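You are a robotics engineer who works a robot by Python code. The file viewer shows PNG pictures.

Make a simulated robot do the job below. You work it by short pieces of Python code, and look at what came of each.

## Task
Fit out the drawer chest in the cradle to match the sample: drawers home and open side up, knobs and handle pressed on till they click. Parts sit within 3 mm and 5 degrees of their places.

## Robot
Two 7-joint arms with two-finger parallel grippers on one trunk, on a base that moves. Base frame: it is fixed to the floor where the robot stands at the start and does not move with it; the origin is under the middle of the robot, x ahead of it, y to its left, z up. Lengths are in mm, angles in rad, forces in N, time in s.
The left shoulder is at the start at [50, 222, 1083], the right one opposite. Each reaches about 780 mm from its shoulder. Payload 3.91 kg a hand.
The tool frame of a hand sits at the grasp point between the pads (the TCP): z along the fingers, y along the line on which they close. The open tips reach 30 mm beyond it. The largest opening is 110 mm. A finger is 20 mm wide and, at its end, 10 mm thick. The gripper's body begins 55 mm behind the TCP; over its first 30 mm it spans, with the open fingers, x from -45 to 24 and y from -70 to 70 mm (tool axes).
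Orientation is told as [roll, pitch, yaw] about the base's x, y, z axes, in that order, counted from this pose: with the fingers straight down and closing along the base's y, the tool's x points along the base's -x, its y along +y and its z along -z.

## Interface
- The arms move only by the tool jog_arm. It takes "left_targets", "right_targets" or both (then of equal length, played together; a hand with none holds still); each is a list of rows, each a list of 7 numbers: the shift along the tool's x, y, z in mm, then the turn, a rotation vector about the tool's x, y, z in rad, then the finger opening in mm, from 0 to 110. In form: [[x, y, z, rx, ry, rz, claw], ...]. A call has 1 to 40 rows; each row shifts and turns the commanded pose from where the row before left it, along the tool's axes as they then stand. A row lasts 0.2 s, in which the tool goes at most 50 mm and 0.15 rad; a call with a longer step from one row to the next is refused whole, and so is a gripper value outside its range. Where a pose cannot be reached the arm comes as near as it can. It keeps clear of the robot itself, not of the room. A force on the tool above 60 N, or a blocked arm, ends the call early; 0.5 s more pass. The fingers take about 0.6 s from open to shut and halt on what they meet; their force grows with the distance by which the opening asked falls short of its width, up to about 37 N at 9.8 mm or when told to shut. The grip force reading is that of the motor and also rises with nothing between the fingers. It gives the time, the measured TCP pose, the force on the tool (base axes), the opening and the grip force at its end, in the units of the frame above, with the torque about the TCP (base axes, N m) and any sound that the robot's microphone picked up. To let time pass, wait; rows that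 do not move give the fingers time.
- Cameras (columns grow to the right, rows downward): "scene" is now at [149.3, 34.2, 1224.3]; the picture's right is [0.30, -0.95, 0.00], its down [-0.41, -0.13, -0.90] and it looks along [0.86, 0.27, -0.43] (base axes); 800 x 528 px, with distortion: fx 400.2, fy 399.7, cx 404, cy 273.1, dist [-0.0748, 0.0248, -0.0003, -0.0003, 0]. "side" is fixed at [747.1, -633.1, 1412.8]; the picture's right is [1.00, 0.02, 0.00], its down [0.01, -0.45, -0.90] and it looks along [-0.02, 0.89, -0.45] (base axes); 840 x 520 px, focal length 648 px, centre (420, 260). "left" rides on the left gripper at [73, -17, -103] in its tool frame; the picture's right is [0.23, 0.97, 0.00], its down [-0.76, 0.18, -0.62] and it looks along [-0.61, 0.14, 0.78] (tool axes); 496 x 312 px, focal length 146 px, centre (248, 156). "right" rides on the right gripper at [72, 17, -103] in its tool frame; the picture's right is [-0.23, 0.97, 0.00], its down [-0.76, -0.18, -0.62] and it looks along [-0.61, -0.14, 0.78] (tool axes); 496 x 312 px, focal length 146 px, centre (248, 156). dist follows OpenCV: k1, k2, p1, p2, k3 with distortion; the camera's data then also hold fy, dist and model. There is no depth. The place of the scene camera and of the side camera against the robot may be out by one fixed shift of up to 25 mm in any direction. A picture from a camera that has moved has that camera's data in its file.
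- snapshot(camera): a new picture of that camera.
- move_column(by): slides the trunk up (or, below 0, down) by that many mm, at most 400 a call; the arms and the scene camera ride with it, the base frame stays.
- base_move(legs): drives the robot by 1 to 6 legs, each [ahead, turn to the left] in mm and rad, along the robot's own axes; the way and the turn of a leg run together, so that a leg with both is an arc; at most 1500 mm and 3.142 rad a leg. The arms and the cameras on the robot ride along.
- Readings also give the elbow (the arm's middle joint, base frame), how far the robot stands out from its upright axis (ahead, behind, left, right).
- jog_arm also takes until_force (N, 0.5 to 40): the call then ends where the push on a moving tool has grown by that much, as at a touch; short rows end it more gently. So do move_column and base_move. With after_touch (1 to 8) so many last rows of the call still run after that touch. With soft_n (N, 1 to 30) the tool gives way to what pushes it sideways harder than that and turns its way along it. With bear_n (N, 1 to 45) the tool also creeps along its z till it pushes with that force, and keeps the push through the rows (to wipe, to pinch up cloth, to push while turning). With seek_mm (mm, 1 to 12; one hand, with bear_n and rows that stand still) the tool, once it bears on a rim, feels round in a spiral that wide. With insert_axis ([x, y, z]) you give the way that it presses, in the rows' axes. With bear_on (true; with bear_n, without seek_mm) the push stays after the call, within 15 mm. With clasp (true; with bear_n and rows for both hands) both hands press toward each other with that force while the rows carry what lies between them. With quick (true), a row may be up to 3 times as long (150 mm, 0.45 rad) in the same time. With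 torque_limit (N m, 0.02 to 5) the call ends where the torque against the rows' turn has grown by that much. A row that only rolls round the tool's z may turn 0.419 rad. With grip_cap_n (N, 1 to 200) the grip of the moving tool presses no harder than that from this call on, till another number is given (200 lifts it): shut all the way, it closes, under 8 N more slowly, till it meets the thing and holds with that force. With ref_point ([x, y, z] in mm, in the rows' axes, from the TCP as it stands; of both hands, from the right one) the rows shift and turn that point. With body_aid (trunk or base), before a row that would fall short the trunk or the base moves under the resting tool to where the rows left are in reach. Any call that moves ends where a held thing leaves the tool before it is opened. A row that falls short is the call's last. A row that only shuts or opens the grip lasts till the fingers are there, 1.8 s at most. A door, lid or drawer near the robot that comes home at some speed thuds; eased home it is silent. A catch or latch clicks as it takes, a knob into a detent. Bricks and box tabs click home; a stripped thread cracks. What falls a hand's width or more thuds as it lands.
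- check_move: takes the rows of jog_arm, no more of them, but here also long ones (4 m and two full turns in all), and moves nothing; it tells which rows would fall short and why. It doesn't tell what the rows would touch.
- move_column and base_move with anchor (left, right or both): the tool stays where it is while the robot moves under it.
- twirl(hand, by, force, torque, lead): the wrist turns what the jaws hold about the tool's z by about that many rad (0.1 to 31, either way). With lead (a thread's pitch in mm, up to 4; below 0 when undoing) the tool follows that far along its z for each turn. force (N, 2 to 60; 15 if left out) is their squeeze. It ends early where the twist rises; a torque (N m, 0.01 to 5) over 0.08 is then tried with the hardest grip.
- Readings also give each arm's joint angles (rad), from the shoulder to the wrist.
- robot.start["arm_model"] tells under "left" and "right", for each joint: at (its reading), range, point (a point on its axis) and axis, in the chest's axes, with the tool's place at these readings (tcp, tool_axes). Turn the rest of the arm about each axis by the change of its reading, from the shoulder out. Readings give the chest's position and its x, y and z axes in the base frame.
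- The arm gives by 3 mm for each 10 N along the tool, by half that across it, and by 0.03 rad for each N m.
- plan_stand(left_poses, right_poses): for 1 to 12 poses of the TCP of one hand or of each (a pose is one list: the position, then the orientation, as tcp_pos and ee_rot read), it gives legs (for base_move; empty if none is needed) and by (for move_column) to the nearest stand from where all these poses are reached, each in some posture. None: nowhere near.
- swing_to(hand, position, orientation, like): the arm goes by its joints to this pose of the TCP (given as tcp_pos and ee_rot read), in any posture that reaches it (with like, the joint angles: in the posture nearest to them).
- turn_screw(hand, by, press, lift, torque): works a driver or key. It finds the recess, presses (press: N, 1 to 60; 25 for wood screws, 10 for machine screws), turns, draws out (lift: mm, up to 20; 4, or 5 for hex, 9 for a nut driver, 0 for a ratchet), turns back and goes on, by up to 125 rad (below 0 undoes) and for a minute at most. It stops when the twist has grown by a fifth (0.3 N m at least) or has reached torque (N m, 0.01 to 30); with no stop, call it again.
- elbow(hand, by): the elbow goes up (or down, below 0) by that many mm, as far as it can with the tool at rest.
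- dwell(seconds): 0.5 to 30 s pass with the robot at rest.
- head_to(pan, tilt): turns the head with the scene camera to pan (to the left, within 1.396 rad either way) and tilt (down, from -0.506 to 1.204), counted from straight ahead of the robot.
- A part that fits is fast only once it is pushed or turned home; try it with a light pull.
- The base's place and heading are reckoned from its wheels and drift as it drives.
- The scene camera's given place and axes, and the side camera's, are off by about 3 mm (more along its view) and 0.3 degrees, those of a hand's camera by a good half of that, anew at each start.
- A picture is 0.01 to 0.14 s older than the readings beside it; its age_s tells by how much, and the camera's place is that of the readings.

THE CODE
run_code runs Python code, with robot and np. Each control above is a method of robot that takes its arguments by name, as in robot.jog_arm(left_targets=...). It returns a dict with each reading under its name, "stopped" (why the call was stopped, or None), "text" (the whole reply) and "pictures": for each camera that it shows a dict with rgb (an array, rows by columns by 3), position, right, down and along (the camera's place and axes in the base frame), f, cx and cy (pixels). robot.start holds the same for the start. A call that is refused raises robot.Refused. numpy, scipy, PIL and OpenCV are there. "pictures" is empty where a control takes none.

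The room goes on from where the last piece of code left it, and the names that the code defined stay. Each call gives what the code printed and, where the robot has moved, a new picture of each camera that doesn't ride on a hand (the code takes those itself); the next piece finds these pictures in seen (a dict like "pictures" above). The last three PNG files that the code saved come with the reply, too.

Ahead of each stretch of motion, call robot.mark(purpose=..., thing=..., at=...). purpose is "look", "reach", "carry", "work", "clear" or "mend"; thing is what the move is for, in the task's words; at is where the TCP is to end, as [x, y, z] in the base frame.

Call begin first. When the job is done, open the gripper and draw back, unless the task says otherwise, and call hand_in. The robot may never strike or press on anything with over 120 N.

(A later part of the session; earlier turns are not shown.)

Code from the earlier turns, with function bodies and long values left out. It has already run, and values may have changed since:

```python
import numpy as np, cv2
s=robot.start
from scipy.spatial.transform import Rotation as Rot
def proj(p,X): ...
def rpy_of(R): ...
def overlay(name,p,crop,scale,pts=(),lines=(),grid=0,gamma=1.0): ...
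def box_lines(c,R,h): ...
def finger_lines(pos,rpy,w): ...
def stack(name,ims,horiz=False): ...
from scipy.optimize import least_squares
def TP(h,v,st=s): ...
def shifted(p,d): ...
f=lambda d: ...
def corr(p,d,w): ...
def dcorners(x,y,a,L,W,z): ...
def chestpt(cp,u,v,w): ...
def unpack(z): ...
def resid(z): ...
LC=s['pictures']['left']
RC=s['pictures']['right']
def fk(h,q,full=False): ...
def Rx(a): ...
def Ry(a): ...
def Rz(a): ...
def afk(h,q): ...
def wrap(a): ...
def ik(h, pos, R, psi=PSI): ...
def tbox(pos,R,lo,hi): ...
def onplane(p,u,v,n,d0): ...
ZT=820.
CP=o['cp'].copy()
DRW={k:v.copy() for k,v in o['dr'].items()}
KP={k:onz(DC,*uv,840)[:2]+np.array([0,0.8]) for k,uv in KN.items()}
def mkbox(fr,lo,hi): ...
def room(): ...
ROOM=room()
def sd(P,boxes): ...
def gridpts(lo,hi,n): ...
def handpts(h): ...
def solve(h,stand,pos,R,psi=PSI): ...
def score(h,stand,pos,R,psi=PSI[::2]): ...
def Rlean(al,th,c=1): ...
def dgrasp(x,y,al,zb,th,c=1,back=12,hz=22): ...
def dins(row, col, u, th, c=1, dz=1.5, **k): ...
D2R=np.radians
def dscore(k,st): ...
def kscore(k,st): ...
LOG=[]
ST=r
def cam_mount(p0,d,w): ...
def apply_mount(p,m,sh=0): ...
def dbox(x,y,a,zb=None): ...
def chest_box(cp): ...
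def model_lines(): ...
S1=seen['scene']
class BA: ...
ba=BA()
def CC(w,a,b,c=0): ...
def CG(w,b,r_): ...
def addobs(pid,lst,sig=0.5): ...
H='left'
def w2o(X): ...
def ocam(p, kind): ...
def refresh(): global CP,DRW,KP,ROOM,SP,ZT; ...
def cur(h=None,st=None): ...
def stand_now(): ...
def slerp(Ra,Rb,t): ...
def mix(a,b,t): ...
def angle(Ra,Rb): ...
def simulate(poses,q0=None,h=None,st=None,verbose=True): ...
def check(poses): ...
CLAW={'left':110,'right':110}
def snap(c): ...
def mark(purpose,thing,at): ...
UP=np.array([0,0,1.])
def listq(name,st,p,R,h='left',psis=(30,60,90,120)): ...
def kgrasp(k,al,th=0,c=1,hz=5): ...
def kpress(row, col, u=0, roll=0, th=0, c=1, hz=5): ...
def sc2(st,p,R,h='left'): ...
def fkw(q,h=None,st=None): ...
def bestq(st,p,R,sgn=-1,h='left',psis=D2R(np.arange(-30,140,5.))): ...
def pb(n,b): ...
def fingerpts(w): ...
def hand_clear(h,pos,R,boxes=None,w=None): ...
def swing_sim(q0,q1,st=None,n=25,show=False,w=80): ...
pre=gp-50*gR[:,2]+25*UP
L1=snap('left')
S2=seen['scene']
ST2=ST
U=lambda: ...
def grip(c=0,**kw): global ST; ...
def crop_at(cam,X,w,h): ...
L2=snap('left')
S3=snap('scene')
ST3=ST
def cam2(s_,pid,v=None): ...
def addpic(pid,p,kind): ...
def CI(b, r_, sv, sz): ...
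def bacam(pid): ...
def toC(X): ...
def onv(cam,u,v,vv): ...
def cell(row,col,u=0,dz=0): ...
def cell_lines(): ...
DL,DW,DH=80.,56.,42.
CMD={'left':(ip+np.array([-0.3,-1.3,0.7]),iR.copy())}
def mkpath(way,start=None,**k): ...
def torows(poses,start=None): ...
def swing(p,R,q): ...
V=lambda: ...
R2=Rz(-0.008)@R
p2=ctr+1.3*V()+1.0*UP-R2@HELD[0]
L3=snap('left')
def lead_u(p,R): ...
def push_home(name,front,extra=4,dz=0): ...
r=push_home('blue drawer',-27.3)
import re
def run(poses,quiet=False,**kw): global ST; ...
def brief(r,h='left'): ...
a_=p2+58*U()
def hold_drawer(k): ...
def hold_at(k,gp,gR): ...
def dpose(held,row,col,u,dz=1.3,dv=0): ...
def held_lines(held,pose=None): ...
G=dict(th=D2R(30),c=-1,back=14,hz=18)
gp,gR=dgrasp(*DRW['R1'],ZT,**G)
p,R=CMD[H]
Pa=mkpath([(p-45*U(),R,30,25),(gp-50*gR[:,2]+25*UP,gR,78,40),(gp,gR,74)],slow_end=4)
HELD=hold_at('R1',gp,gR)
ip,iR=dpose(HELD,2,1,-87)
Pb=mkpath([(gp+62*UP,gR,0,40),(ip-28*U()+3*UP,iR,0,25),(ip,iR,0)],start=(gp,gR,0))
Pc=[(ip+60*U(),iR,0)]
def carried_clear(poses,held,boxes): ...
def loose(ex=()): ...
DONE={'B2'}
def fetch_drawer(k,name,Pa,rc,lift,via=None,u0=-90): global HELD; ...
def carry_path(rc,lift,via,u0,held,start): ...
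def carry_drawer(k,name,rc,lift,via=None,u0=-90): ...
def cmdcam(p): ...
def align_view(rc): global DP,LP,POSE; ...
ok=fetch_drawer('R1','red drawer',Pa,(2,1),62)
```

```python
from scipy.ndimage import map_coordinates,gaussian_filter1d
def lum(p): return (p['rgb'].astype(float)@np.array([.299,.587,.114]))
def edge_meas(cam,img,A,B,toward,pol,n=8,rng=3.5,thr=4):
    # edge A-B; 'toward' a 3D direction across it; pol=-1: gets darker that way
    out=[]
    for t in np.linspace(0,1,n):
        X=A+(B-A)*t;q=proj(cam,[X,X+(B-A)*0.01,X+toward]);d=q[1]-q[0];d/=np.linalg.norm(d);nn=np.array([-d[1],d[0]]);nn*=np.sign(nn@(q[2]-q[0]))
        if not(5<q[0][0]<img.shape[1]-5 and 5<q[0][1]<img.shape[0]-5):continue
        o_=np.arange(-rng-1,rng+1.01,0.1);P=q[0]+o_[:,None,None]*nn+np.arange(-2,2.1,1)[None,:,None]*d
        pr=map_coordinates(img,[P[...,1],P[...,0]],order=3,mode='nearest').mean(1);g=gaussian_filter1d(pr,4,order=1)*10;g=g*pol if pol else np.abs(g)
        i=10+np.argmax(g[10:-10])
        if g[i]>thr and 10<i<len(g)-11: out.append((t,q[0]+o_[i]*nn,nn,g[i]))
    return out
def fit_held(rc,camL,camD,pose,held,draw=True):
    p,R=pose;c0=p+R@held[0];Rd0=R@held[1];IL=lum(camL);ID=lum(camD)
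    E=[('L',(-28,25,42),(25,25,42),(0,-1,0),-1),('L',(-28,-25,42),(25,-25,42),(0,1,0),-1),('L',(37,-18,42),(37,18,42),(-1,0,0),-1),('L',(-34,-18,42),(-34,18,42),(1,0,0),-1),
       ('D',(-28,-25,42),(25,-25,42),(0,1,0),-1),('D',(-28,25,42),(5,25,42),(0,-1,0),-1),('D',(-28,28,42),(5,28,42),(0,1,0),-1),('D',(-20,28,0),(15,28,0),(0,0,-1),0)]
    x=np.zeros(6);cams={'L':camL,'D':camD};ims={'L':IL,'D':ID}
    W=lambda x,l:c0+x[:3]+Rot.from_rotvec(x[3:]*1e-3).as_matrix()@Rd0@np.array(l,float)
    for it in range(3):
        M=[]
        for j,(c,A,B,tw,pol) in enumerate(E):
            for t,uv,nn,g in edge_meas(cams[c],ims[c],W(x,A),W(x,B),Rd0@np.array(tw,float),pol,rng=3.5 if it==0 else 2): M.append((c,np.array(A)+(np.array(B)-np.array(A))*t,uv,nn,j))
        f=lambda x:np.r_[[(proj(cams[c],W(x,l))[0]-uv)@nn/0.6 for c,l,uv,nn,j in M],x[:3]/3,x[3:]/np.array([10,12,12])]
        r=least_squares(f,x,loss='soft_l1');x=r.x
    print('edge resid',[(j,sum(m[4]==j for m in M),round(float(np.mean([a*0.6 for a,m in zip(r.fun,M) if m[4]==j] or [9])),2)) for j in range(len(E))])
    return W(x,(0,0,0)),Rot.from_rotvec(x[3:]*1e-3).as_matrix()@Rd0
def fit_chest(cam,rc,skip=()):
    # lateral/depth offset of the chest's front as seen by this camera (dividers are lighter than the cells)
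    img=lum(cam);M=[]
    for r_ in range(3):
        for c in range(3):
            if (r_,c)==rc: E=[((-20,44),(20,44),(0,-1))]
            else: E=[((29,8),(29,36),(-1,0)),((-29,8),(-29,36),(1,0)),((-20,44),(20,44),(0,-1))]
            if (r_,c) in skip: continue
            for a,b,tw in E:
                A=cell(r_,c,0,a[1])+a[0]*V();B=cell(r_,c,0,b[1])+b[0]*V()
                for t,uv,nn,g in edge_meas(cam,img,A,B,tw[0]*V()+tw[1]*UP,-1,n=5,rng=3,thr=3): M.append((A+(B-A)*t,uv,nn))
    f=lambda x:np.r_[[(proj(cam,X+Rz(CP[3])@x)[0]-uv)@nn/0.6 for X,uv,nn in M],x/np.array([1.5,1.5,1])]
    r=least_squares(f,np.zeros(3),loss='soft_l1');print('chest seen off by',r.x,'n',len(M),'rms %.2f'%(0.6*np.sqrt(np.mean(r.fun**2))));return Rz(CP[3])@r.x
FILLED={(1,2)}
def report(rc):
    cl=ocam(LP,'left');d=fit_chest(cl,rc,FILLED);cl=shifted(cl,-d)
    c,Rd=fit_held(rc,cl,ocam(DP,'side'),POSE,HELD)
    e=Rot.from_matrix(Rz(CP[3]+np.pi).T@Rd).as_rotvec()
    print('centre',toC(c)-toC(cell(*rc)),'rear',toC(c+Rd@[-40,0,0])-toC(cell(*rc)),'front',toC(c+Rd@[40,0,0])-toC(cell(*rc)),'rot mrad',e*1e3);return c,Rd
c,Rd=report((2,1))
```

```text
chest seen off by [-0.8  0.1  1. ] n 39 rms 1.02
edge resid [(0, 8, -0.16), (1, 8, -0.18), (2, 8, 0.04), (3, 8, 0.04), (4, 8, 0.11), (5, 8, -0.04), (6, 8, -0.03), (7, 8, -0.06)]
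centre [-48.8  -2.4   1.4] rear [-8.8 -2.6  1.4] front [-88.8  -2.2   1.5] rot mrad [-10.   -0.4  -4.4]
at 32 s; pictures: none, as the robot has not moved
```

```python
r=robot.snapshot(camera='left');print(r['text'][:400]);p_=r['pictures']['left']
def intool(p_,pose):
    p,R=pose;return R.T@(np.array(p_['position'])-p),R.T@np.c_[p_['right'],p_['down'],p_['along']]
with np.printoptions(precision=4):
    print(*intool(p_,cur()));print(*intool(LC,cur(st=s)));print(*intool(L1,cur(st=ST2)));print(*intool(L2,cur(st=ST3)))
```

```text
taken
[  71.7337  -15.8087 -103.1049] [[ 0.227  -0.7612 -0.6075]
 [ 0.9738  0.1769  0.1422]
 [-0.0006 -0.6239  0.7814]]
[  73.6  -16.2 -102.8] [[ 0.2288 -0.7599 -0.6084]
 [ 0.9735  0.1794  0.142 ]
 [ 0.0013 -0.6248  0.7809]]
[  72.3986  -17.407  -104.7031] [[ 0.2268 -0.7622 -0.6063]
 [ 0.9738  0.1774  0.1413]
 [-0.0001 -0.6226  0.7826]]
[  72.7955  -17.0869 -103.2712] [[ 0.2278 -0.763  -0.6049]
 [ 0.9737  0.178   0.1422]
 [-0.0008 -0.6215  0.7834]]
at 32 s; pictures: none, as the robot has not moved
```

```python
PM=[intool(p_,cur()),intool(LC,cur(st=s)),intool(L1,cur(st=ST2)),intool(L2,cur(st=ST3)),intool(L3,cur(st=LOG[4]))]
MOUNT=(np.mean([m[0] for m in PM],0),Rot.from_matrix(np.array([m[1] for m in PM])).mean().as_matrix());print(MOUNT[0])
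def pose_from_cam(p_):
    R=Rot.from_matrix(np.c_[p_['right'],p_['down'],p_['along']]).as_matrix()@MOUNT[1].T;return np.array(p_['position'])-R@MOUNT[0],R
for nm,pic,st_,cmd in(('L1',L1,ST2,pre),('L3',L3,LOG[4],a_),('now',p_,ST,CMD[H][0])):
    print(nm,'cam-cmd',pose_from_cam(pic)[0]-cmd,'reading-cmd',cur(st=st_)[0]-cmd)
print('rot cam-cmd',Rot.from_matrix(pose_from_cam(p_)[1]@CMD[H][1].T).as_rotvec()*1e3,'reading-cmd',Rot.from_matrix(cur()[1]@CMD[H][1].T).as_rotvec()*1e3)
for nm,pic in(('S1',S1),('S2',S2),('S3',S3),('now',snap('scene'))): print(nm,pic['position'],np.round(pic['along'],4).tolist())
print([r_['chest position'] for r_ in LOG])
print(np.round(snap('right')['position'],1),RC['position'])
```

```text
[  72.9  -16.5 -103.6]
L1 cam-cmd [-0.7 -2.   0.6] reading-cmd [-0.1 -0.9 -0.2]
L3 cam-cmd [ 1.1 -1.2  0.3] reading-cmd [ 0.3 -0.5 -0.6]
now cam-cmd [-1.9 -2.3 -1. ] reading-cmd [-1.  -1.7  0. ]
rot cam-cmd [ 6.3 -3.1  0.3] reading-cmd [ 6.7 -3.8  1.3]
S1 [ 286.3  -18.9 1326.3] [0.6527, 0.2416, -0.7181]
S2 [ 286.2  -18.9 1326.2] [0.6527, 0.2416, -0.718]
S3 [ 286.3  -18.9 1324.6] [0.6526, 0.2416, -0.7182]
now [ 286.3  -18.9 1329.5] [0.6526, 0.2416, -0.7181]
[[158.4, -35.7, 1222.3], [158.5, -35.8, 1222.3], [158.5, -35.7, 1222.3], [159.0, -35.1, 1220.4], [158.9, -35.1, 1220.4], [157.5, -35.5, 1225.0], [157.3, -35.6, 1225.1], [157.4, -35.5, 1225.4], [157.5, -35.5, 1225.4], [159.0, -36.1, 1225.3]]
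[ 432.5 -217.9 1417.3] [ 326.9  -46.1 1275.8]
at 32 s; pictures: none, as the robot has not moved
```

```python
def true_pose():
    global MOUNT,LP
    LP=snap('left');PM.append(intool(LP,cur()))
    MOUNT=(np.mean([m[0] for m in PM],0),Rot.from_matrix(np.array([m[1] for m in PM])).mean().as_matrix())
    return pose_from_cam(LP)
for k in('L1','L2'): ba.pr['e_'+k]=(np.zeros(6),np.array([.25]*3+[1.]*3))
# finger corners in L1 now tied to the camera-derived tool pose
pL1=pose_from_cam(L1);ba.obs=[x for x in ba.obs if not(x[0]=='L1' and x[1][0]=='fix')]
addobs('L1',[(('fix',pL1[0]+pL1[1]@np.array(v,float),1),uv) for v,uv in(((10,-55,30),(193.5,110.7)),((-10,-55,30),(193.3,128)),((10,55,30),(301,133.5)),((-10,55,30),(293.7,147.3)))],0.7)
ba.solve();ba.show('m_left','zt','cp','odo1');refresh()
def align_view(rc):
    global DP,POSE
    POSE=true_pose();DP=snap('side');print('true-cmd',POSE[0]-CMD[H][0],'model centre - cell',toC(POSE[0]+POSE[1]@HELD[0])-toC(cell(*rc)))
    c,Rd=report(rc);hh=(POSE[1].T@(c-POSE[0]),POSE[1].T@Rd);print('held fit-model',hh[0]-HELD[0])
    LL=cell_lines()+held_lines(hh,POSE);c2=ocam(DP,'side')
    stack('a.png',[overlay(None,ocam(LP,'left'),(170,0,350,170),4.5,lines=LL,gamma=0.55),overlay(None,c2,crop_at(c2,cell(*rc,-40,21),110,110),7,lines=held_lines(hh,POSE),gamma=0.6)],True)
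    return c,Rd
c,Rd=align_view((2,1))
```

```text
S0 76 rms 0.48 max 2.30; D0 80 rms 0.35 max 1.29; S1 63 rms 0.34 max 1.17; L1 18 rms 0.46 max 1.29; L2 9 rms 0.34 max 0.94; 
m_left [-0.    0.96 -0.4  -2.64  2.21  1.66] +- [0.44 0.49 0.48 2.27 1.76 1.75]
zt [819.05] +- [0.51]
cp [ 739.48  -55.3  1036.69  -42.82] +- [0.63 0.42 0.43 2.21]
odo1 [0.65 5.76 9.5 ] +- [0.51 0.2  0.88]
true-cmd [-1.8 -2.2 -0.8] model centre - cell [-51.4  -1.9   0.3]
chest seen off by [-1.5 -0.6  1.1] n 32 rms 0.97
edge resid [(0, 8, -0.17), (1, 8, -0.17), (2, 8, 0.07), (3, 8, 0.07), (4, 8, 0.06), (5, 8, -0.03), (6, 8, -0.01), (7, 8, -0.05)]
centre [-48.9  -2.3   1.4] rear [-8.9 -2.6  1.4] front [-88.9  -2.1   1.3] rot mrad [-10.4   1.   -5.5]
held fit-model [2.7 0.5 0.4]
at 32 s; pictures: a.png
```

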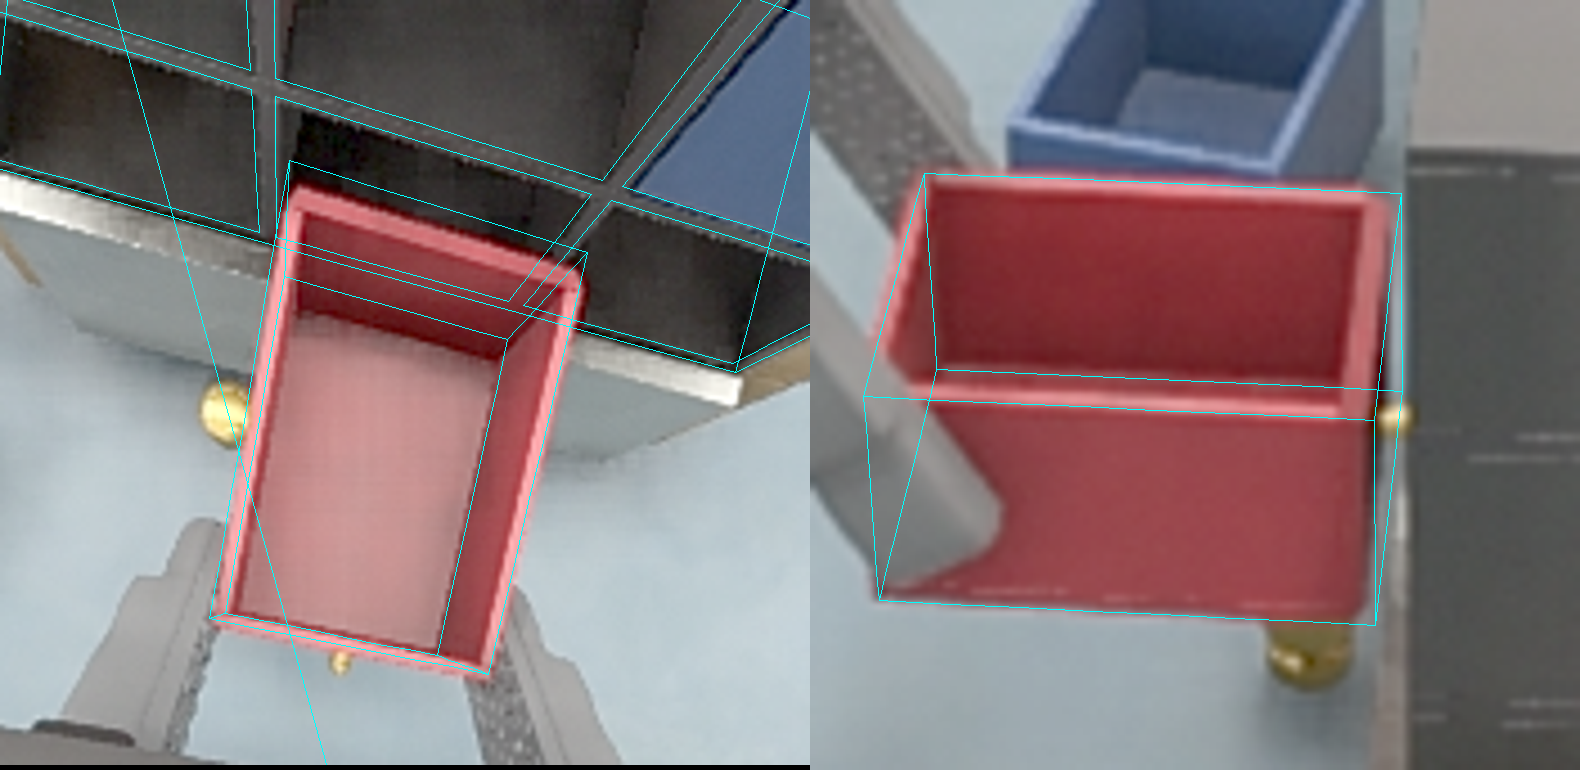

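```python
def slide_in(rc,c,Rd,name,dz=1.2,gain_rot=0.8,force=10):
    p,R=CMD[H];Rw=Rz(CP[3]+np.pi);dR=Rot.from_rotvec(gain_rot*Rot.from_matrix(Rw@Rd.T).as_rotvec()).as_matrix()
    e=toC(c)-toC(cell(*rc));dp=-e[1]*V()+(dz-e[2])*UP
    p2=c+dp+dR@(p-c);R2=dR@R;d=-4.5-lead_u(*POSE);n=int(np.ceil((d-2)/5))
    r=run([(p2+x*U(),R2,0) for x in np.r_[np.linspace(2,d,n+1)]],until_force=force)
    return r,e[0]-40+d
r,front=slide_in((2,1),c,Rd,'red drawer');print(front)
if not r['stopped']:
    push_home('red drawer',front);print(lead_u(*true_pose()))
```

```text
t 35.4 | tcp_pos [712.6, -58.3, 937.0] | force [0.6, 0.4, -0.2] | grip_width 56.0 | joint angles [1.674, 0.688, -2.133, 1.808, 0.934, -1.112, -1.349] | elbow [590.3, 197.3, 1239.4]
   reading-cmd [ 0.7 -0.9 -0.5] 0.010
-24.553967204744893
t 40.2 | tcp_pos [714.1, -58.5, 937.9] | force [-0.9, 0.8, 0.4] | grip_width 24.2 | joint angles [1.696, 0.684, -2.145, 1.796, 0.969, -1.093, -1.37] | elbow [592.2, 197.9, 1240.5]
   >> stopped in row 7 (left hand): the force on the tool changed by as much as was asked; the commanded pose now lies on the row's line, as far along as the tool got {}
   reading-cmd [-0.1 -1.   0.4] 0.006
   finger edge at u = -0.7
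1.062740479579291
at 40 s; pictures: scene, side
```

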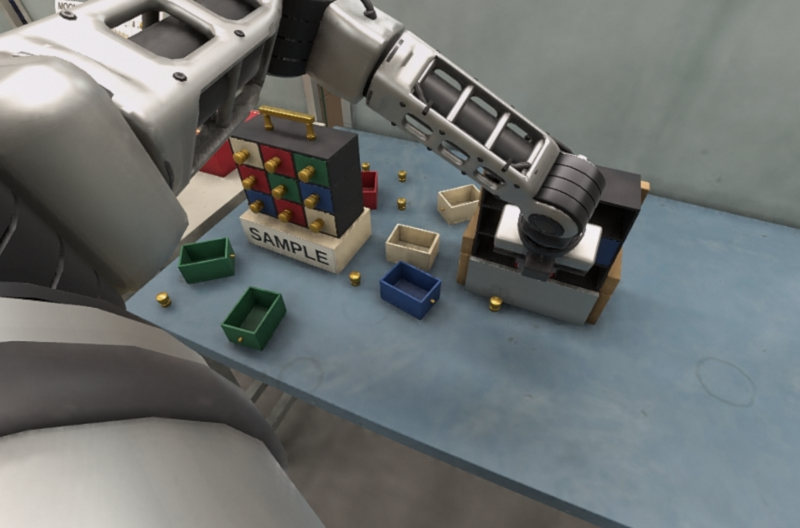

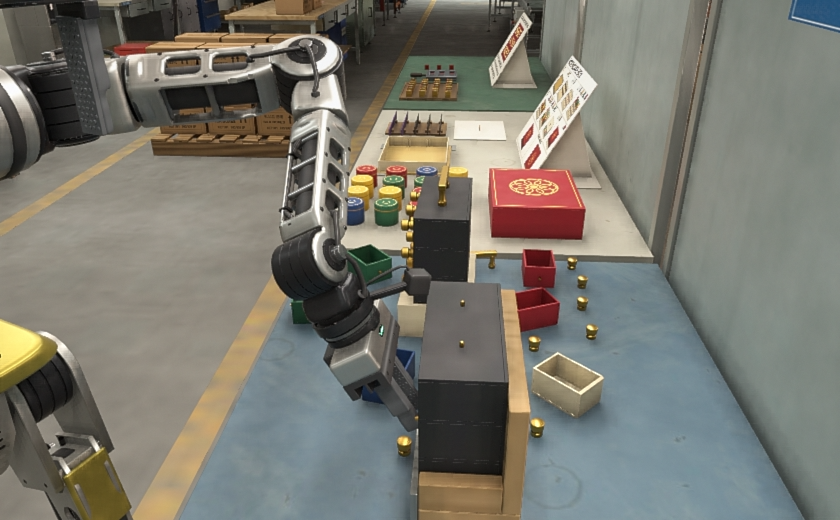

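```python
DONE.add('R1');FILLED.add((2,1))
def fit_chest(cam,rc,skip=()):
    img=lum(cam);M=[]
    for r_ in range(3):
        for c in range(3):
            if (r_,c) in skip or r_>rc[0] or (r_,c)==rc: continue
            for a,b,tw in (((29,8),(29,36),(-1,0)),((-29,8),(-29,36),(1,0))):
                A=cell(r_,c,0,a[1])+a[0]*V();B=cell(r_,c,0,b[1])+b[0]*V()
                for t,uv,nn,g in edge_meas(cam,img,A,B,tw[0]*V()+tw[1]*UP,-1,n=5,rng=3,thr=3): M.append((A+(B-A)*t,uv,nn))
    f=lambda x:np.r_[[(proj(cam,X+Rz(CP[3])@x)[0]-uv)@nn/0.8 for X,uv,nn in M],x/np.array([.3,.5,.2])]
    r=least_squares(f,np.zeros(3),loss='soft_l1');print('chest seen off by',r.x,'n',len(M));return Rz(CP[3])@r.x*0
def fetch_drawer(k,name,Pa,rc,lift,via=None,u0=-90):
    global HELD
    mark('reach',name,Pa[-1][0]);r=run(Pa)
    if r['stopped']: return False
    grip(0);tp=true_pose();print('   true-cmd at grasp',tp[0]-CMD[H][0]);HELD=hold_at(k,*tp);HELD=(HELD[0]+HELD[1]@[-1.0,0,0],HELD[1])
    if not 52<ST['left_grip_width']<58: return False
    return carry_drawer(k,name,rc,lift,via,u0)
def vet(k,Pa,Pb,held):
    Pc=[(Pb[-1][0]+62*U(),Pb[-1][1],0)];simulate(Pa+Pb+Pc);check(Pa+Pb+Pc);fixed=[b for n,b in ROOM.items() if n!='table']
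    print('drawer',carried_clear(Pb,held,loose([k])+fixed));print('hand in',[round(hand_clear(H,p,R,loose([k])+fixed,w=c)) for p,R,c in Pa]);print('hand out',[round(hand_clear(H,p,R,loose([k])+fixed,w=56)) for p,R,c in Pb])
G=dict(th=D2R(25),c=-1,back=14,hz=18)
gp,gR=dgrasp(*DRW['B1'],ZT,**G);p,R=CMD[H]
Pa=mkpath([(p-62*U()+10*V(),R,30,30),(gp-25*gR[:,2]+45*UP-12*U(),gR,74,30),(gp,gR,72)],slow_end=4)
h_=hold_at('B1',gp,gR);via=lambda R,iR:[(gp+68*UP-55*U()-30*V(),slerp(R,iR,0.25),0,40)]
Pb=carry_path((2,0),60,via,-90,h_,(gp,gR));vet('B1',Pa,Pb,h_)
```

```text
sim: rows 30 margin 0.31@26 arm clear 32@14 step 0.23@29 hand clear 14@14 q [1.64, 0.92, -2.04, 1.87, 1.0, -1.11, -1.58]
check: every row is in reach
drawer [30, 31, 48, 61, 59, 47, 37, 33, 30, 29, 29, 31, 17, 4]
hand in [16, 46, 57, 54, 50, 46, 43, 40, 37, 34, 30, 28, 19, 15, 14]
hand out [17, 19, 37, 60, 73, 75, 76, 78, 80, 78, 77, 77, 62, 50]
at 40 s; pictures: scene, side
```

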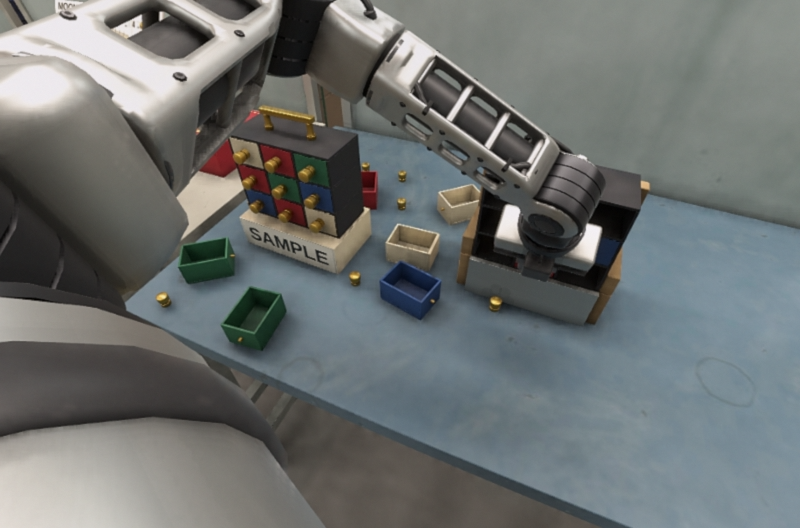

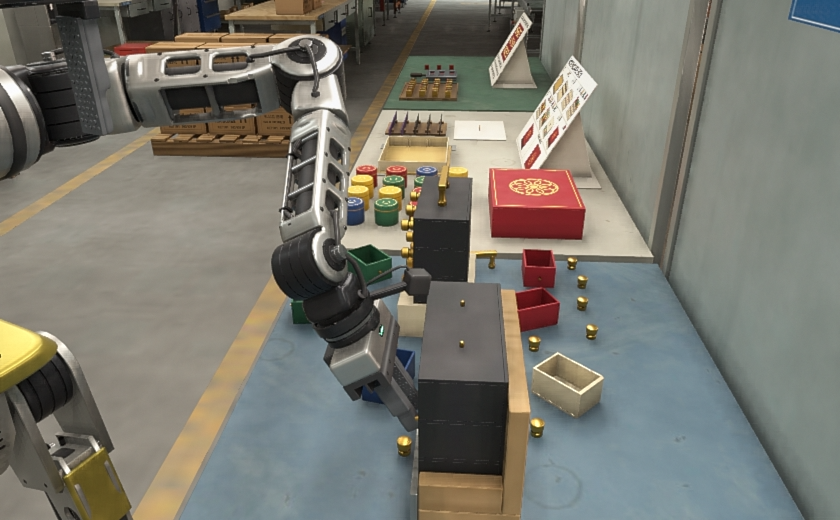

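```python
ok=fetch_drawer('B1','blue drawer',Pa,(2,0),60,via);print(ok);c,Rd=align_view((2,0))
```

```text
t 43.6 | tcp_pos [678.2, 76.8, 864.7] | force [-0.6, 0.7, -0.8] | grip_width 73.1 | joint angles [1.454, 0.799, -2.046, 1.634, 1.229, -1.419, -0.417] | elbow [583.2, 229.9, 1188.2]
   reading-cmd [ 0.3 -0.2  0.5] 0.008
t 44.5 | tcp_pos [678.1, 76.7, 864.6] | force [0.0, -0.3, 1.9] | grip_width 55.8 | joint angles [1.454, 0.799, -2.046, 1.634, 1.229, -1.419, -0.417] | elbow [583.2, 229.9, 1188.2]
   >>  {'left_mean force': [-0.09, 0.11, 0.04]}
   true-cmd at grasp [-0.3 -1.5  0.7]
t 47.7 | tcp_pos [651.2, 4.9, 940.9] | force [-0.2, 0.3, 0.1] | grip_width 55.8 | joint angles [1.712, 0.923, -2.164, 2.11, 0.906, -1.178, -1.342] | elbow [570.0, 268.1, 1243.7]
   reading-cmd [ 0.8 -0.4  1.1] 0.005
True
true-cmd [ 1.7 -1.2 -0.2] model centre - cell [-48.2  -0.7   1.2]
chest seen off by [ 0.   0.1 -0. ] n 24
edge resid [(0, 8, -0.06), (1, 8, 0.04), (2, 8, 0.34), (3, 8, 0.25), (4, 8, -0.05), (5, 8, -0.09), (6, 8, -0.18), (7, 8, -0.11)]
centre [-48.9  -1.9   2.7] rear [-8.9 -1.8  2.8] front [-88.9  -2.    2.6] rot mrad [-8.7  2.   2.1]
held fit-model [-0.1  1.1 -1.7]
at 48 s; pictures: scene, side, a.png
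```

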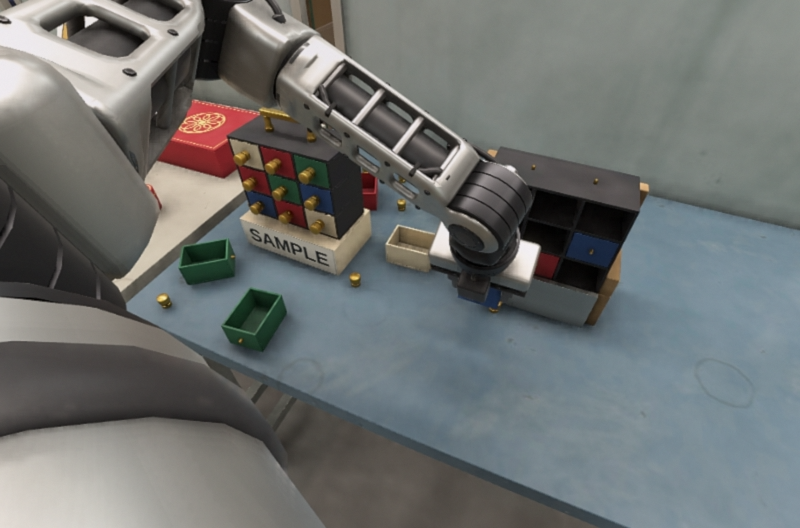

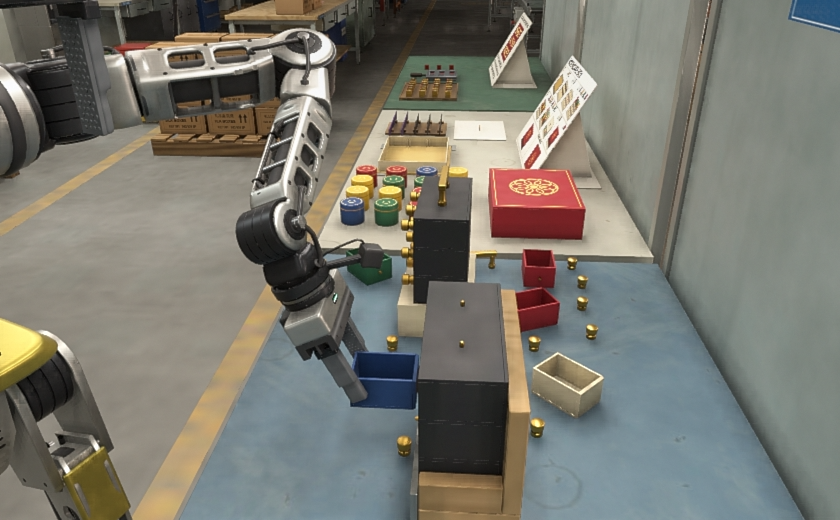

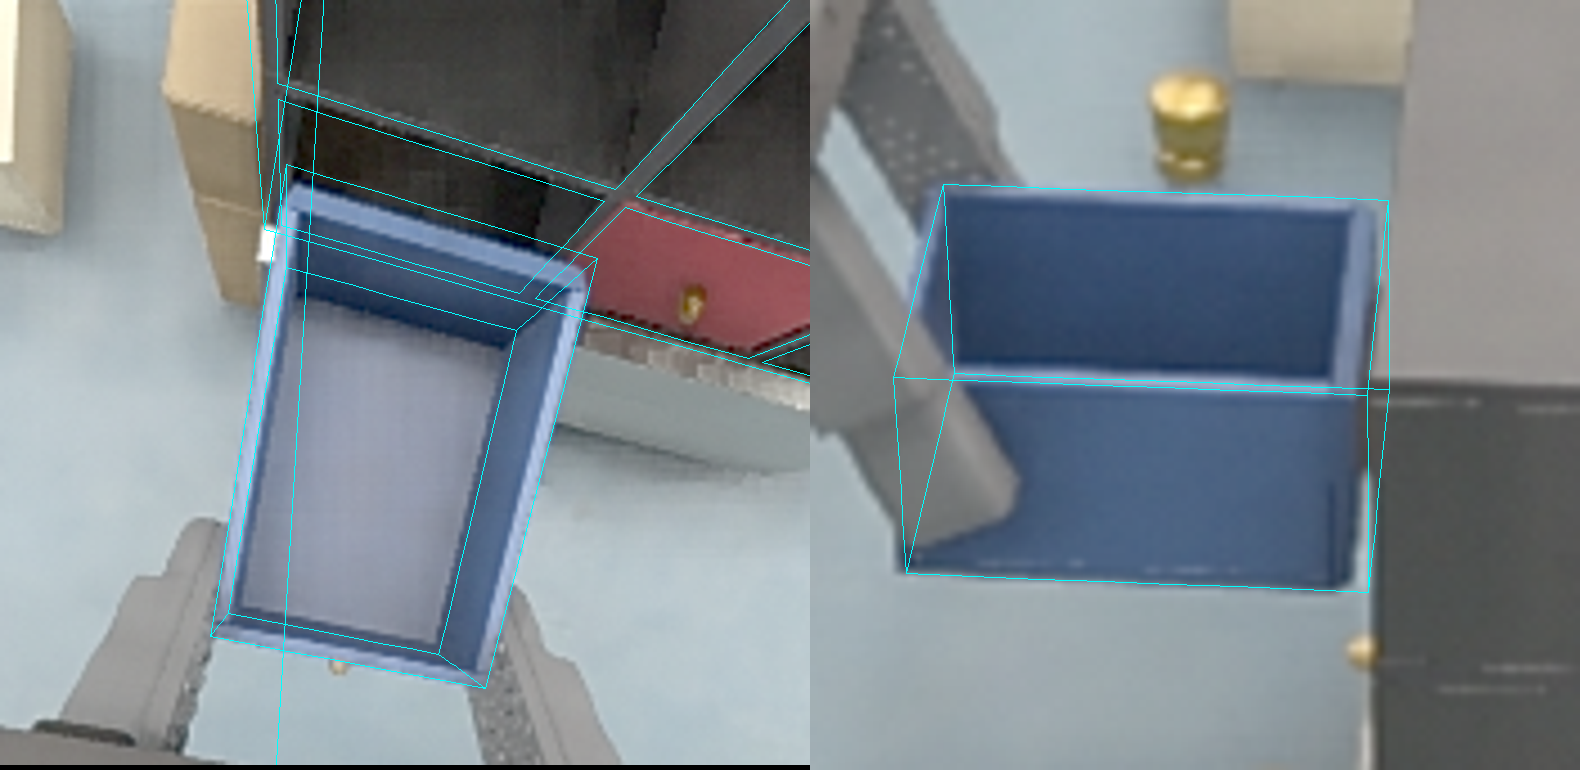

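```python
cm=POSE[0]+POSE[1]@HELD[0];c=0.7*c+0.3*cm
r,front=slide_in((2,0),c,Rd,'blue drawer');print(front)
if not r['stopped']:
    push_home('blue drawer',front);print(lead_u(*true_pose()));DONE.add('B1');FILLED.add((2,0))
for k,th,c_ in(('G2',0,1),('G2',10,1),('G2',20,1),('G2',0,-1),('G2',-10,-1),('G2',10,-1),('G1',0,-1),('G1',-10,-1),('G1',-20,-1)):
    print(k,th,c_)
    Q,P,m,cl,E=solve('left',stand_now(),*dgrasp(*DRW[k],ZT,D2R(th),c_,12,20),D2R(np.arange(40,131,15.)))
    for i in np.argsort(P):
        if Q[i,5]<0: print('    psi %d m %.2f cl %d'%(round(np.degrees(P[i])),m[i],cl[i]),np.round(Q[i],2).tolist(),E[i].round())
```

```text
78
t 55.3 | tcp_pos [721.1, 2.0, 938.3] | force [-0.9, 0.9, 0.2] | grip_width 24.5 | joint angles [1.716, 0.887, -2.152, 1.852, 1.03, -1.045, -1.555] | elbow [576.4, 256.7, 1242.4]
   >> stopped in row 7 (left hand): the force on the tool changed by as much as was asked; the commanded pose now lies on the row's line, as far along as the tool got {}
   reading-cmd [-0.1 -1.5 -0.5] 0.005
   finger edge at u = 1.4
1.2417376734112442
G2 0 1
    psi 40 m 0.42 cl 126 [1.22, 1.93, -1.97, 2.1, 1.27, -0.88, 0.77] [ 347.  436. 1247.]
    psi 55 m 0.29 cl 126 [1.69, 2.05, -2.27, 2.1, 1.19, -1.1, 0.68] [ 308.  439. 1197.]
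    psi 70 m 0.01 cl 126 [-1.14, 0.94, 0.74, 2.1, 1.1, -1.31, 0.58] [ 276.  428. 1143.]
    psi 70 m 0.17 cl 126 [2.0, 2.2, -2.4, 2.1, 1.1, -1.31, 0.58] [ 276.  428. 1143.]
    psi 85 m 0.23 cl 123 [-0.92, 0.77, 0.71, 2.1, 1.0, -1.51, 0.47] [ 254.  404. 1088.]
    psi 85 m 0.13 cl 123 [2.22, 2.37, -2.43, 2.1, 1.0, -1.51, 0.47] [ 254.  404. 1088.]
    psi 100 m 0.03 cl 107 [2.41, 2.54, -2.42, 2.1, 0.87, -1.69, 0.33] [ 244.  368. 1037.]
    psi 100 m 0.32 cl 107 [-0.73, 0.6, 0.72, 2.1, 0.87, -1.69, 0.33] [ 244.  368. 1037.]
    psi 115 m 0.15 cl 89 [-0.55, 0.44, 0.77, 2.1, 0.71, -1.85, 0.16] [245. 322. 993.]
    psi 130 m 0.02 cl 72 [-0.38, 0.28, 0.85, 2.1, 0.51, -1.99, -0.04] [258. 270. 958.]
G2 10 1
    psi 40 m 0.32 cl 147 [1.36, 2.04, -2.15, 2.2, 0.97, -0.79, 0.91] [ 309.  440. 1240.]
    psi 55 m 0.24 cl 138 [1.71, 2.18, -2.32, 2.2, 0.96, -0.99, 0.74] [ 267.  437. 1189.]
    psi 70 m 0.17 cl 125 [1.96, 2.35, -2.39, 2.2, 0.93, -1.18, 0.58] [ 234.  420. 1136.]
    psi 85 m 0.18 cl 109 [-0.97, 0.63, 0.74, 2.2, 0.86, -1.36, 0.43] [ 212.  389. 1082.]
    psi 85 m 0.05 cl 109 [2.17, 2.52, -2.4, 2.2, 0.86, -1.36, 0.43] [ 212.  389. 1082.]
    psi 100 m 0.32 cl 91 [-0.79, 0.46, 0.77, 2.2, 0.77, -1.54, 0.26] [ 203.  348. 1031.]
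    psi 115 m 0.32 cl 73 [-0.61, 0.3, 0.83, 2.2, 0.64, -1.69, 0.08] [207. 299. 988.]
    psi 130 m 0.19 cl 56 [-0.43, 0.15, 0.92, 2.2, 0.5, -1.82, -0.12] [225. 245. 955.]
G2 20 1
    psi 40 m 0.25 cl 139 [1.49, 2.17, -2.32, 2.26, 0.64, -0.72, 1.04] [ 268.  439. 1224.]
    psi 55 m 0.16 cl 126 [1.75, 2.34, -2.4, 2.26, 0.72, -0.88, 0.78] [ 224.  427. 1175.]
    psi 70 m 0.05 cl 110 [1.96, 2.51, -2.42, 2.26, 0.74, -1.04, 0.56] [ 190.  401. 1123.]
    psi 85 m 0.15 cl 91 [-1.0, 0.46, 0.74, 2.26, 0.72, -1.2, 0.36] [ 169.  363. 1072.]
    psi 100 m 0.25 cl 72 [-0.83, 0.29, 0.8, 2.26, 0.67, -1.35, 0.17] [ 163.  317. 1024.]
    psi 115 m 0.25 cl 53 [-0.65, 0.13, 0.88, 2.26, 0.6, -1.5, -0.03] [172. 264. 984.]
    psi 130 m 0.25 cl 36 [-0.46, -0.01, 0.99, 2.26, 0.5, -1.62, -0.23] [194. 209. 954.]
G2 0 -1
    psi 40 m 0.42 cl 126 [1.22, 1.93, -1.97, 2.1, 1.27, -0.88, -2.37] [ 347.  436. 1247.]
    psi 55 m 0.29 cl 126 [1.69, 2.05, -2.27, 2.1, 1.19, -1.1, -2.46] [ 308.  439. 1197.]
    psi 70 m 0.01 cl 126 [-1.14, 0.94, 0.74, 2.1, 1.1, -1.31, -2.56] [ 276.  428. 1143.]
    psi 70 m 0.17 cl 126 [2.0, 2.2, -2.4, 2.1, 1.1, -1.31, -2.56] [ 276.  428. 1143.]
    psi 85 m 0.23 cl 123 [-0.92, 0.77, 0.71, 2.1, 1.0, -1.51, -2.68] [ 254.  404. 1088.]
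    psi 85 m 0.13 cl 123 [2.22, 2.37, -2.43, 2.1, 1.0, -1.51, -2.68] [ 254.  404. 1088.]
    psi 100 m 0.03 cl 107 [2.41, 2.54, -2.42, 2.1, 0.87, -1.69, -2.81] [ 244.  368. 1037.]
    psi 100 m 0.19 cl 107 [-0.73, 0.6, 0.72, 2.1, 0.87, -1.69, -2.81] [ 244.  368. 1037.]
    psi 115 m 0.02 cl 89 [-0.55, 0.44, 0.77, 2.1, 0.71, -1.85, -2.98] [245. 322. 993.]
G2 -10 -1
    psi 40 m 0.51 cl 89 [1.07, 1.82, -1.81, 1.97, 1.51, -1.0, -2.5] [ 381.  429. 1247.]
    psi 55 m 0.28 cl 89 [1.73, 1.92, -2.29, 1.97, 1.39, -1.21, -2.53] [ 345.  436. 1198.]
    psi 70 m 0.10 cl 89 [-1.06, 1.06, 0.68, 1.97, 1.26, -1.43, -2.58] [ 316.  429. 1145.]
    psi 70 m 0.10 cl 89 [2.09, 2.08, -2.47, 1.97, 1.26, -1.43, -2.58] [ 316.  429. 1145.]
    psi 85 m 0.33 cl 89 [-0.82, 0.89, 0.63, 1.97, 1.12, -1.63, -2.66] [ 294.  409. 1092.]
    psi 85 m 0.06 cl 89 [2.32, 2.25, -2.51, 1.97, 1.12, -1.63, -2.66] [ 294.  409. 1092.]
    psi 100 m 0.18 cl 89 [-0.64, 0.72, 0.65, 1.97, 0.96, -1.83, -2.78] [ 283.  377. 1042.]
    psi 100 m 0.07 cl 89 [2.5, 2.42, -2.49, 1.97, 0.96, -1.83, -2.78] [ 283.  377. 1042.]
    psi 115 m 0.01 cl 89 [-0.47, 0.55, 0.7, 1.97, 0.77, -2.0, -2.93] [282. 335. 998.]
G2 10 -1
    psi 40 m 0.32 cl 147 [1.36, 2.04, -2.15, 2.2, 0.97, -0.79, -2.23] [ 309.  440. 1240.]
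    psi 55 m 0.24 cl 138 [1.71, 2.18, -2.32, 2.2, 0.96, -0.99, -2.4] [ 267.  437. 1189.]
    psi 70 m 0.17 cl 125 [1.96, 2.35, -2.39, 2.2, 0.93, -1.18, -2.56] [ 234.  420. 1136.]
    psi 85 m 0.18 cl 109 [-0.97, 0.63, 0.74, 2.2, 0.86, -1.36, -2.71] [ 212.  389. 1082.]
    psi 85 m 0.05 cl 109 [2.17, 2.52, -2.4, 2.2, 0.86, -1.36, -2.71] [ 212.  389. 1082.]
    psi 100 m 0.13 cl 91 [-0.79, 0.46, 0.77, 2.2, 0.77, -1.54, -2.88] [ 203.  348. 1031.]
G1 0 -1
    psi 40 m 0.64 cl 23 [1.27, 1.7, -1.93, 1.32, 1.8, -0.95, -0.96] [ 409.  420. 1224.]
    psi 55 m 0.11 cl 23 [2.01, 1.8, -2.45, 1.32, 1.59, -1.11, -0.94] [ 387.  425. 1188.]
    psi 55 m 0.02 cl 23 [-1.13, 1.34, 0.69, 1.32, 1.59, -1.11, -0.94] [ 387.  425. 1188.]
    psi 70 m 0.01 cl 23 [2.34, 1.93, -2.56, 1.32, 1.39, -1.27, -0.96] [ 371.  422. 1148.]
    psi 70 m 0.35 cl 23 [-0.8, 1.21, 0.58, 1.32, 1.39, -1.27, -0.96] [ 371.  422. 1148.]
    psi 85 m 0.02 cl 23 [2.55, 2.06, -2.55, 1.32, 1.19, -1.43, -1.0] [ 362.  410. 1108.]
    psi 85 m 0.56 cl 23 [-0.59, 1.08, 0.59, 1.32, 1.19, -1.43, -1.0] [ 362.  410. 1108.]
    psi 100 m 0.44 cl 23 [-0.41, 0.95, 0.65, 1.32, 0.99, -1.57, -1.08] [ 361.  390. 1070.]
    psi 100 m 0.08 cl 23 [2.73, 2.19, -2.49, 1.32, 0.99, -1.57, -1.08] [ 361.  390. 1070.]
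    psi 115 m 0.31 cl 23 [-0.25, 0.83, 0.74, 1.32, 0.78, -1.7, -1.18] [ 368.  364. 1037.]
    psi 115 m 0.08 cl 23 [2.89, 2.31, -2.41, 1.32, 0.78, -1.7, -1.18] [ 368.  364. 1037.]
    psi 130 m 0.21 cl 23 [-0.1, 0.72, 0.83, 1.32, 0.55, -1.8, -1.31] [ 382.  333. 1011.]
G1 -10 -1
    psi 40 m 0.45 cl 48 [1.46, 1.76, -2.12, 1.29, 2.01, -0.88, -1.19] [ 389.  427. 1219.]
    psi 55 m 0.17 cl 48 [1.96, 1.87, -2.39, 1.29, 1.77, -1.03, -1.13] [ 367.  430. 1184.]
    psi 70 m 0.11 cl 48 [2.25, 1.98, -2.46, 1.29, 1.55, -1.19, -1.11] [ 352.  425. 1145.]
    psi 70 m 0.26 cl 48 [-0.89, 1.16, 0.68, 1.29, 1.55, -1.19, -1.11] [ 352.  425. 1145.]
    psi 85 m 0.13 cl 48 [2.47, 2.1, -2.44, 1.29, 1.35, -1.34, -1.13] [ 345.  412. 1106.]
    psi 85 m 0.48 cl 48 [-0.67, 1.04, 0.7, 1.29, 1.35, -1.34, -1.13] [ 345.  412. 1106.]
    psi 100 m 0.18 cl 48 [2.65, 2.22, -2.38, 1.29, 1.15, -1.5, -1.18] [ 346.  393. 1069.]
    psi 100 m 0.51 cl 48 [-0.49, 0.92, 0.76, 1.29, 1.15, -1.5, -1.18] [ 346.  393. 1069.]
    psi 115 m 0.37 cl 48 [-0.32, 0.82, 0.84, 1.29, 0.94, -1.63, -1.26] [ 354.  368. 1037.]
    psi 115 m 0.14 cl 48 [2.83, 2.32, -2.3, 1.29, 0.94, -1.63, -1.26] [ 354.  368. 1037.]
    psi 130 m 0.26 cl 48 [-0.15, 0.72, 0.94, 1.29, 0.72, -1.75, -1.37] [ 371.  339. 1012.]
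G1 -20 -1
    psi 40 m 0.28 cl 78 [1.63, 1.82, -2.28, 1.22, 2.25, -0.86, -1.45] [ 374.  431. 1208.]
    psi 55 m 0.15 cl 78 [1.99, 1.92, -2.41, 1.22, 1.98, -0.99, -1.35] [ 353.  432. 1175.]
    psi 70 m 0.14 cl 78 [2.23, 2.03, -2.42, 1.22, 1.74, -1.14, -1.3] [ 339.  425. 1139.]
    psi 70 m 0.24 cl 78 [-0.91, 1.11, 0.72, 1.22, 1.74, -1.14, -1.3] [ 339.  425. 1139.]
    psi 85 m 0.19 cl 78 [2.43, 2.14, -2.38, 1.22, 1.52, -1.29, -1.29] [ 333.  412. 1102.]
    psi 85 m 0.44 cl 78 [-0.71, 1.0, 0.76, 1.22, 1.52, -1.29, -1.29] [ 333.  412. 1102.]
    psi 100 m 0.25 cl 78 [2.61, 2.24, -2.31, 1.22, 1.31, -1.44, -1.32] [ 335.  393. 1068.]
    psi 100 m 0.57 cl 78 [-0.53, 0.9, 0.83, 1.22, 1.31, -1.44, -1.32] [ 335.  393. 1068.]
    psi 115 m 0.43 cl 78 [-0.36, 0.8, 0.92, 1.22, 1.1, -1.58, -1.37] [ 345.  370. 1038.]
    psi 115 m 0.18 cl 78 [2.79, 2.34, -2.22, 1.22, 1.1, -1.58, -1.37] [ 345.  370. 1038.]
    psi 130 m 0.30 cl 78 [-0.19, 0.72, 1.02, 1.22, 0.88, -1.71, -1.45] [ 363.  344. 1014.]
    psi 130 m 0.01 cl 78 [2.95, 2.42, -2.12, 1.22, 0.88, -1.71, -1.45] [ 363.  344. 1014.]
at 55 s; pictures: scene, side
```

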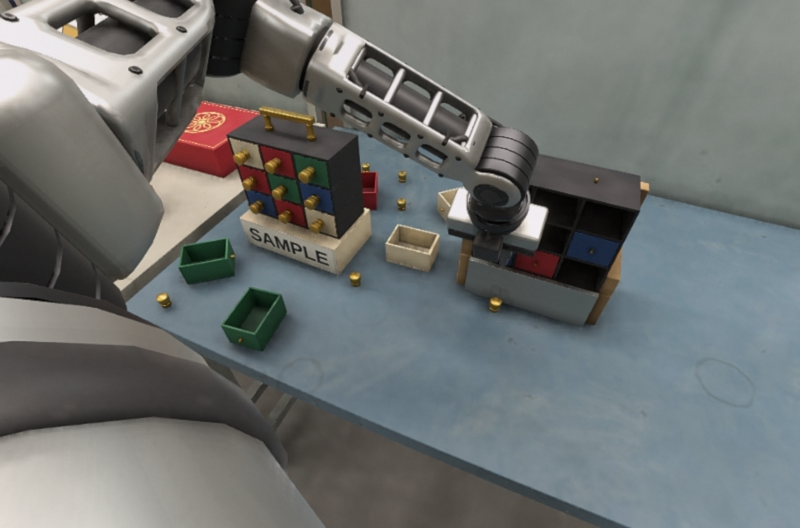

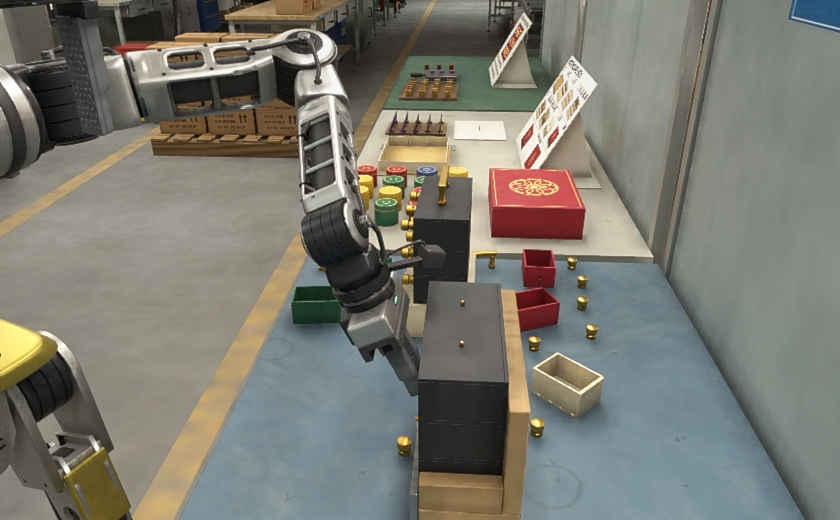

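```python
G=dict(th=D2R(6),c=-1,back=12,hz=22)
gp,gR=dgrasp(*DRW['G2'],ZT,**G);p,R=CMD[H]
Pa=mkpath([(p-70*U()+10*V(),R,30,45),(gp+60*UP,gR,76,35),(gp,gR,74)],slow_end=4)
h_=hold_at('G2',gp,gR);via=lambda R,iR:[(np.array([575,120,990.]),slerp(R,iR,0.5),0,120)]
Pb=carry_path((1,1),60,via,-89,h_,(gp,gR));vet('G2',Pa,Pb,h_)
```

```text
sim: rows 28 margin 0.12@18 arm clear 86@0 step 1.15@5 hand clear 14@27 q [1.21, 0.69, -1.17, 1.53, 1.19, -1.67, -2.0]
check: every row is in reach
drawer [82, 84, 90, 84, 78, 82, 102, 94, 80, 67, 53, 40, 21, 9]
hand in [14, 33, 56, 77, 103, 78, 62, 68, 78, 92, 97, 97, 97]
hand out [97, 97, 88, 79, 76, 82, 103, 113, 92, 81, 73, 67, 60, 58]
at 55 s; pictures: scene, side
```

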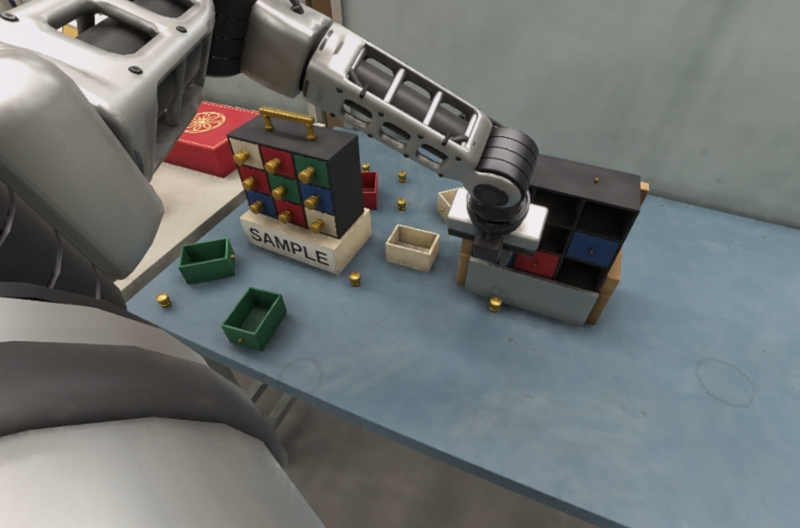

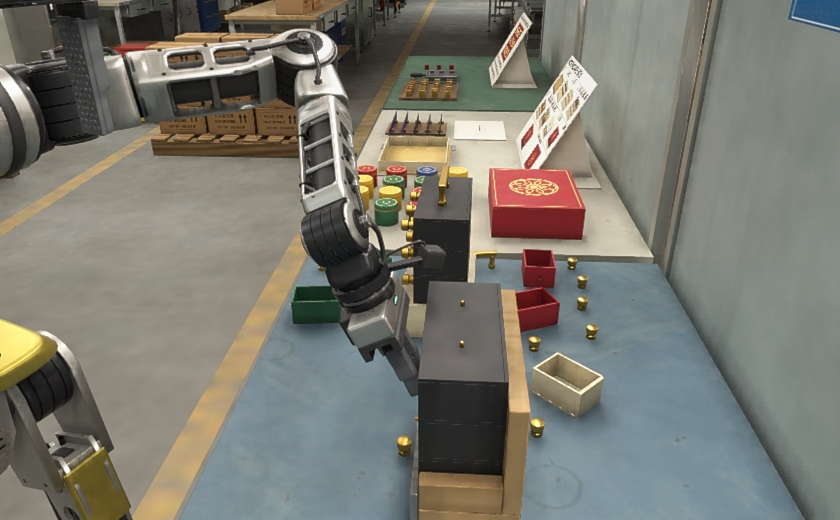

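```python
ok=fetch_drawer('G2','green drawer',Pa,(1,1),60,via,-89);print(ok);c,Rd=align_view((1,1))
```

```text
t 58.3 | tcp_pos [520.5, 309.3, 871.9] | force [-0.5, 0.2, 0.0] | grip_width 74.2 | joint angles [1.576, 2.089, -2.227, 2.183, 1.063, -0.979, -2.367] | elbow [297.1, 441.2, 1212.1]
   reading-cmd [-2.2 -0.5  1. ] 0.008
t 59.3 | tcp_pos [520.1, 310.0, 871.6] | force [-0.1, 0.0, 0.5] | grip_width 55.3 | joint angles [1.574, 2.091, -2.225, 2.187, 1.061, -0.977, -2.365] | elbow [294.1, 440.9, 1211.4]
   >>  {'left_mean force': [-0.31, -0.22, 0.08]}
   true-cmd at grasp [-2.4 -1.1  1.5]
t 62.4 | tcp_pos [653.5, -56.8, 995.3] | force [0.3, -0.8, -0.1] | grip_width 55.3 | joint angles [1.674, 0.773, -1.836, 1.817, 1.487, -1.354, -1.688] | elbow [587.0, 221.4, 1246.8]
   reading-cmd [-1.3  0.3 -0. ] 0.010
True
true-cmd [-0.8 -1.2 -0.6] model centre - cell [-49.8  -0.9   0.6]
chest seen off by [-0.  -0.6  0. ] n 20
edge resid [(0, 8, -0.01), (1, 8, 0.09), (2, 8, 0.35), (3, 8, 0.17), (4, 8, -0.07), (5, 8, -0.13), (6, 8, -0.13), (7, 8, -0.18)]
centre [-49.3  -2.4   1.6] rear [-9.3 -1.9  1.2] front [-89.3  -2.9   2. ] rot mrad [  1.5 -10.4  12.2]
held fit-model [ 0.7  1.5 -0.9]
at 62 s; pictures: scene, side, a.png
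```

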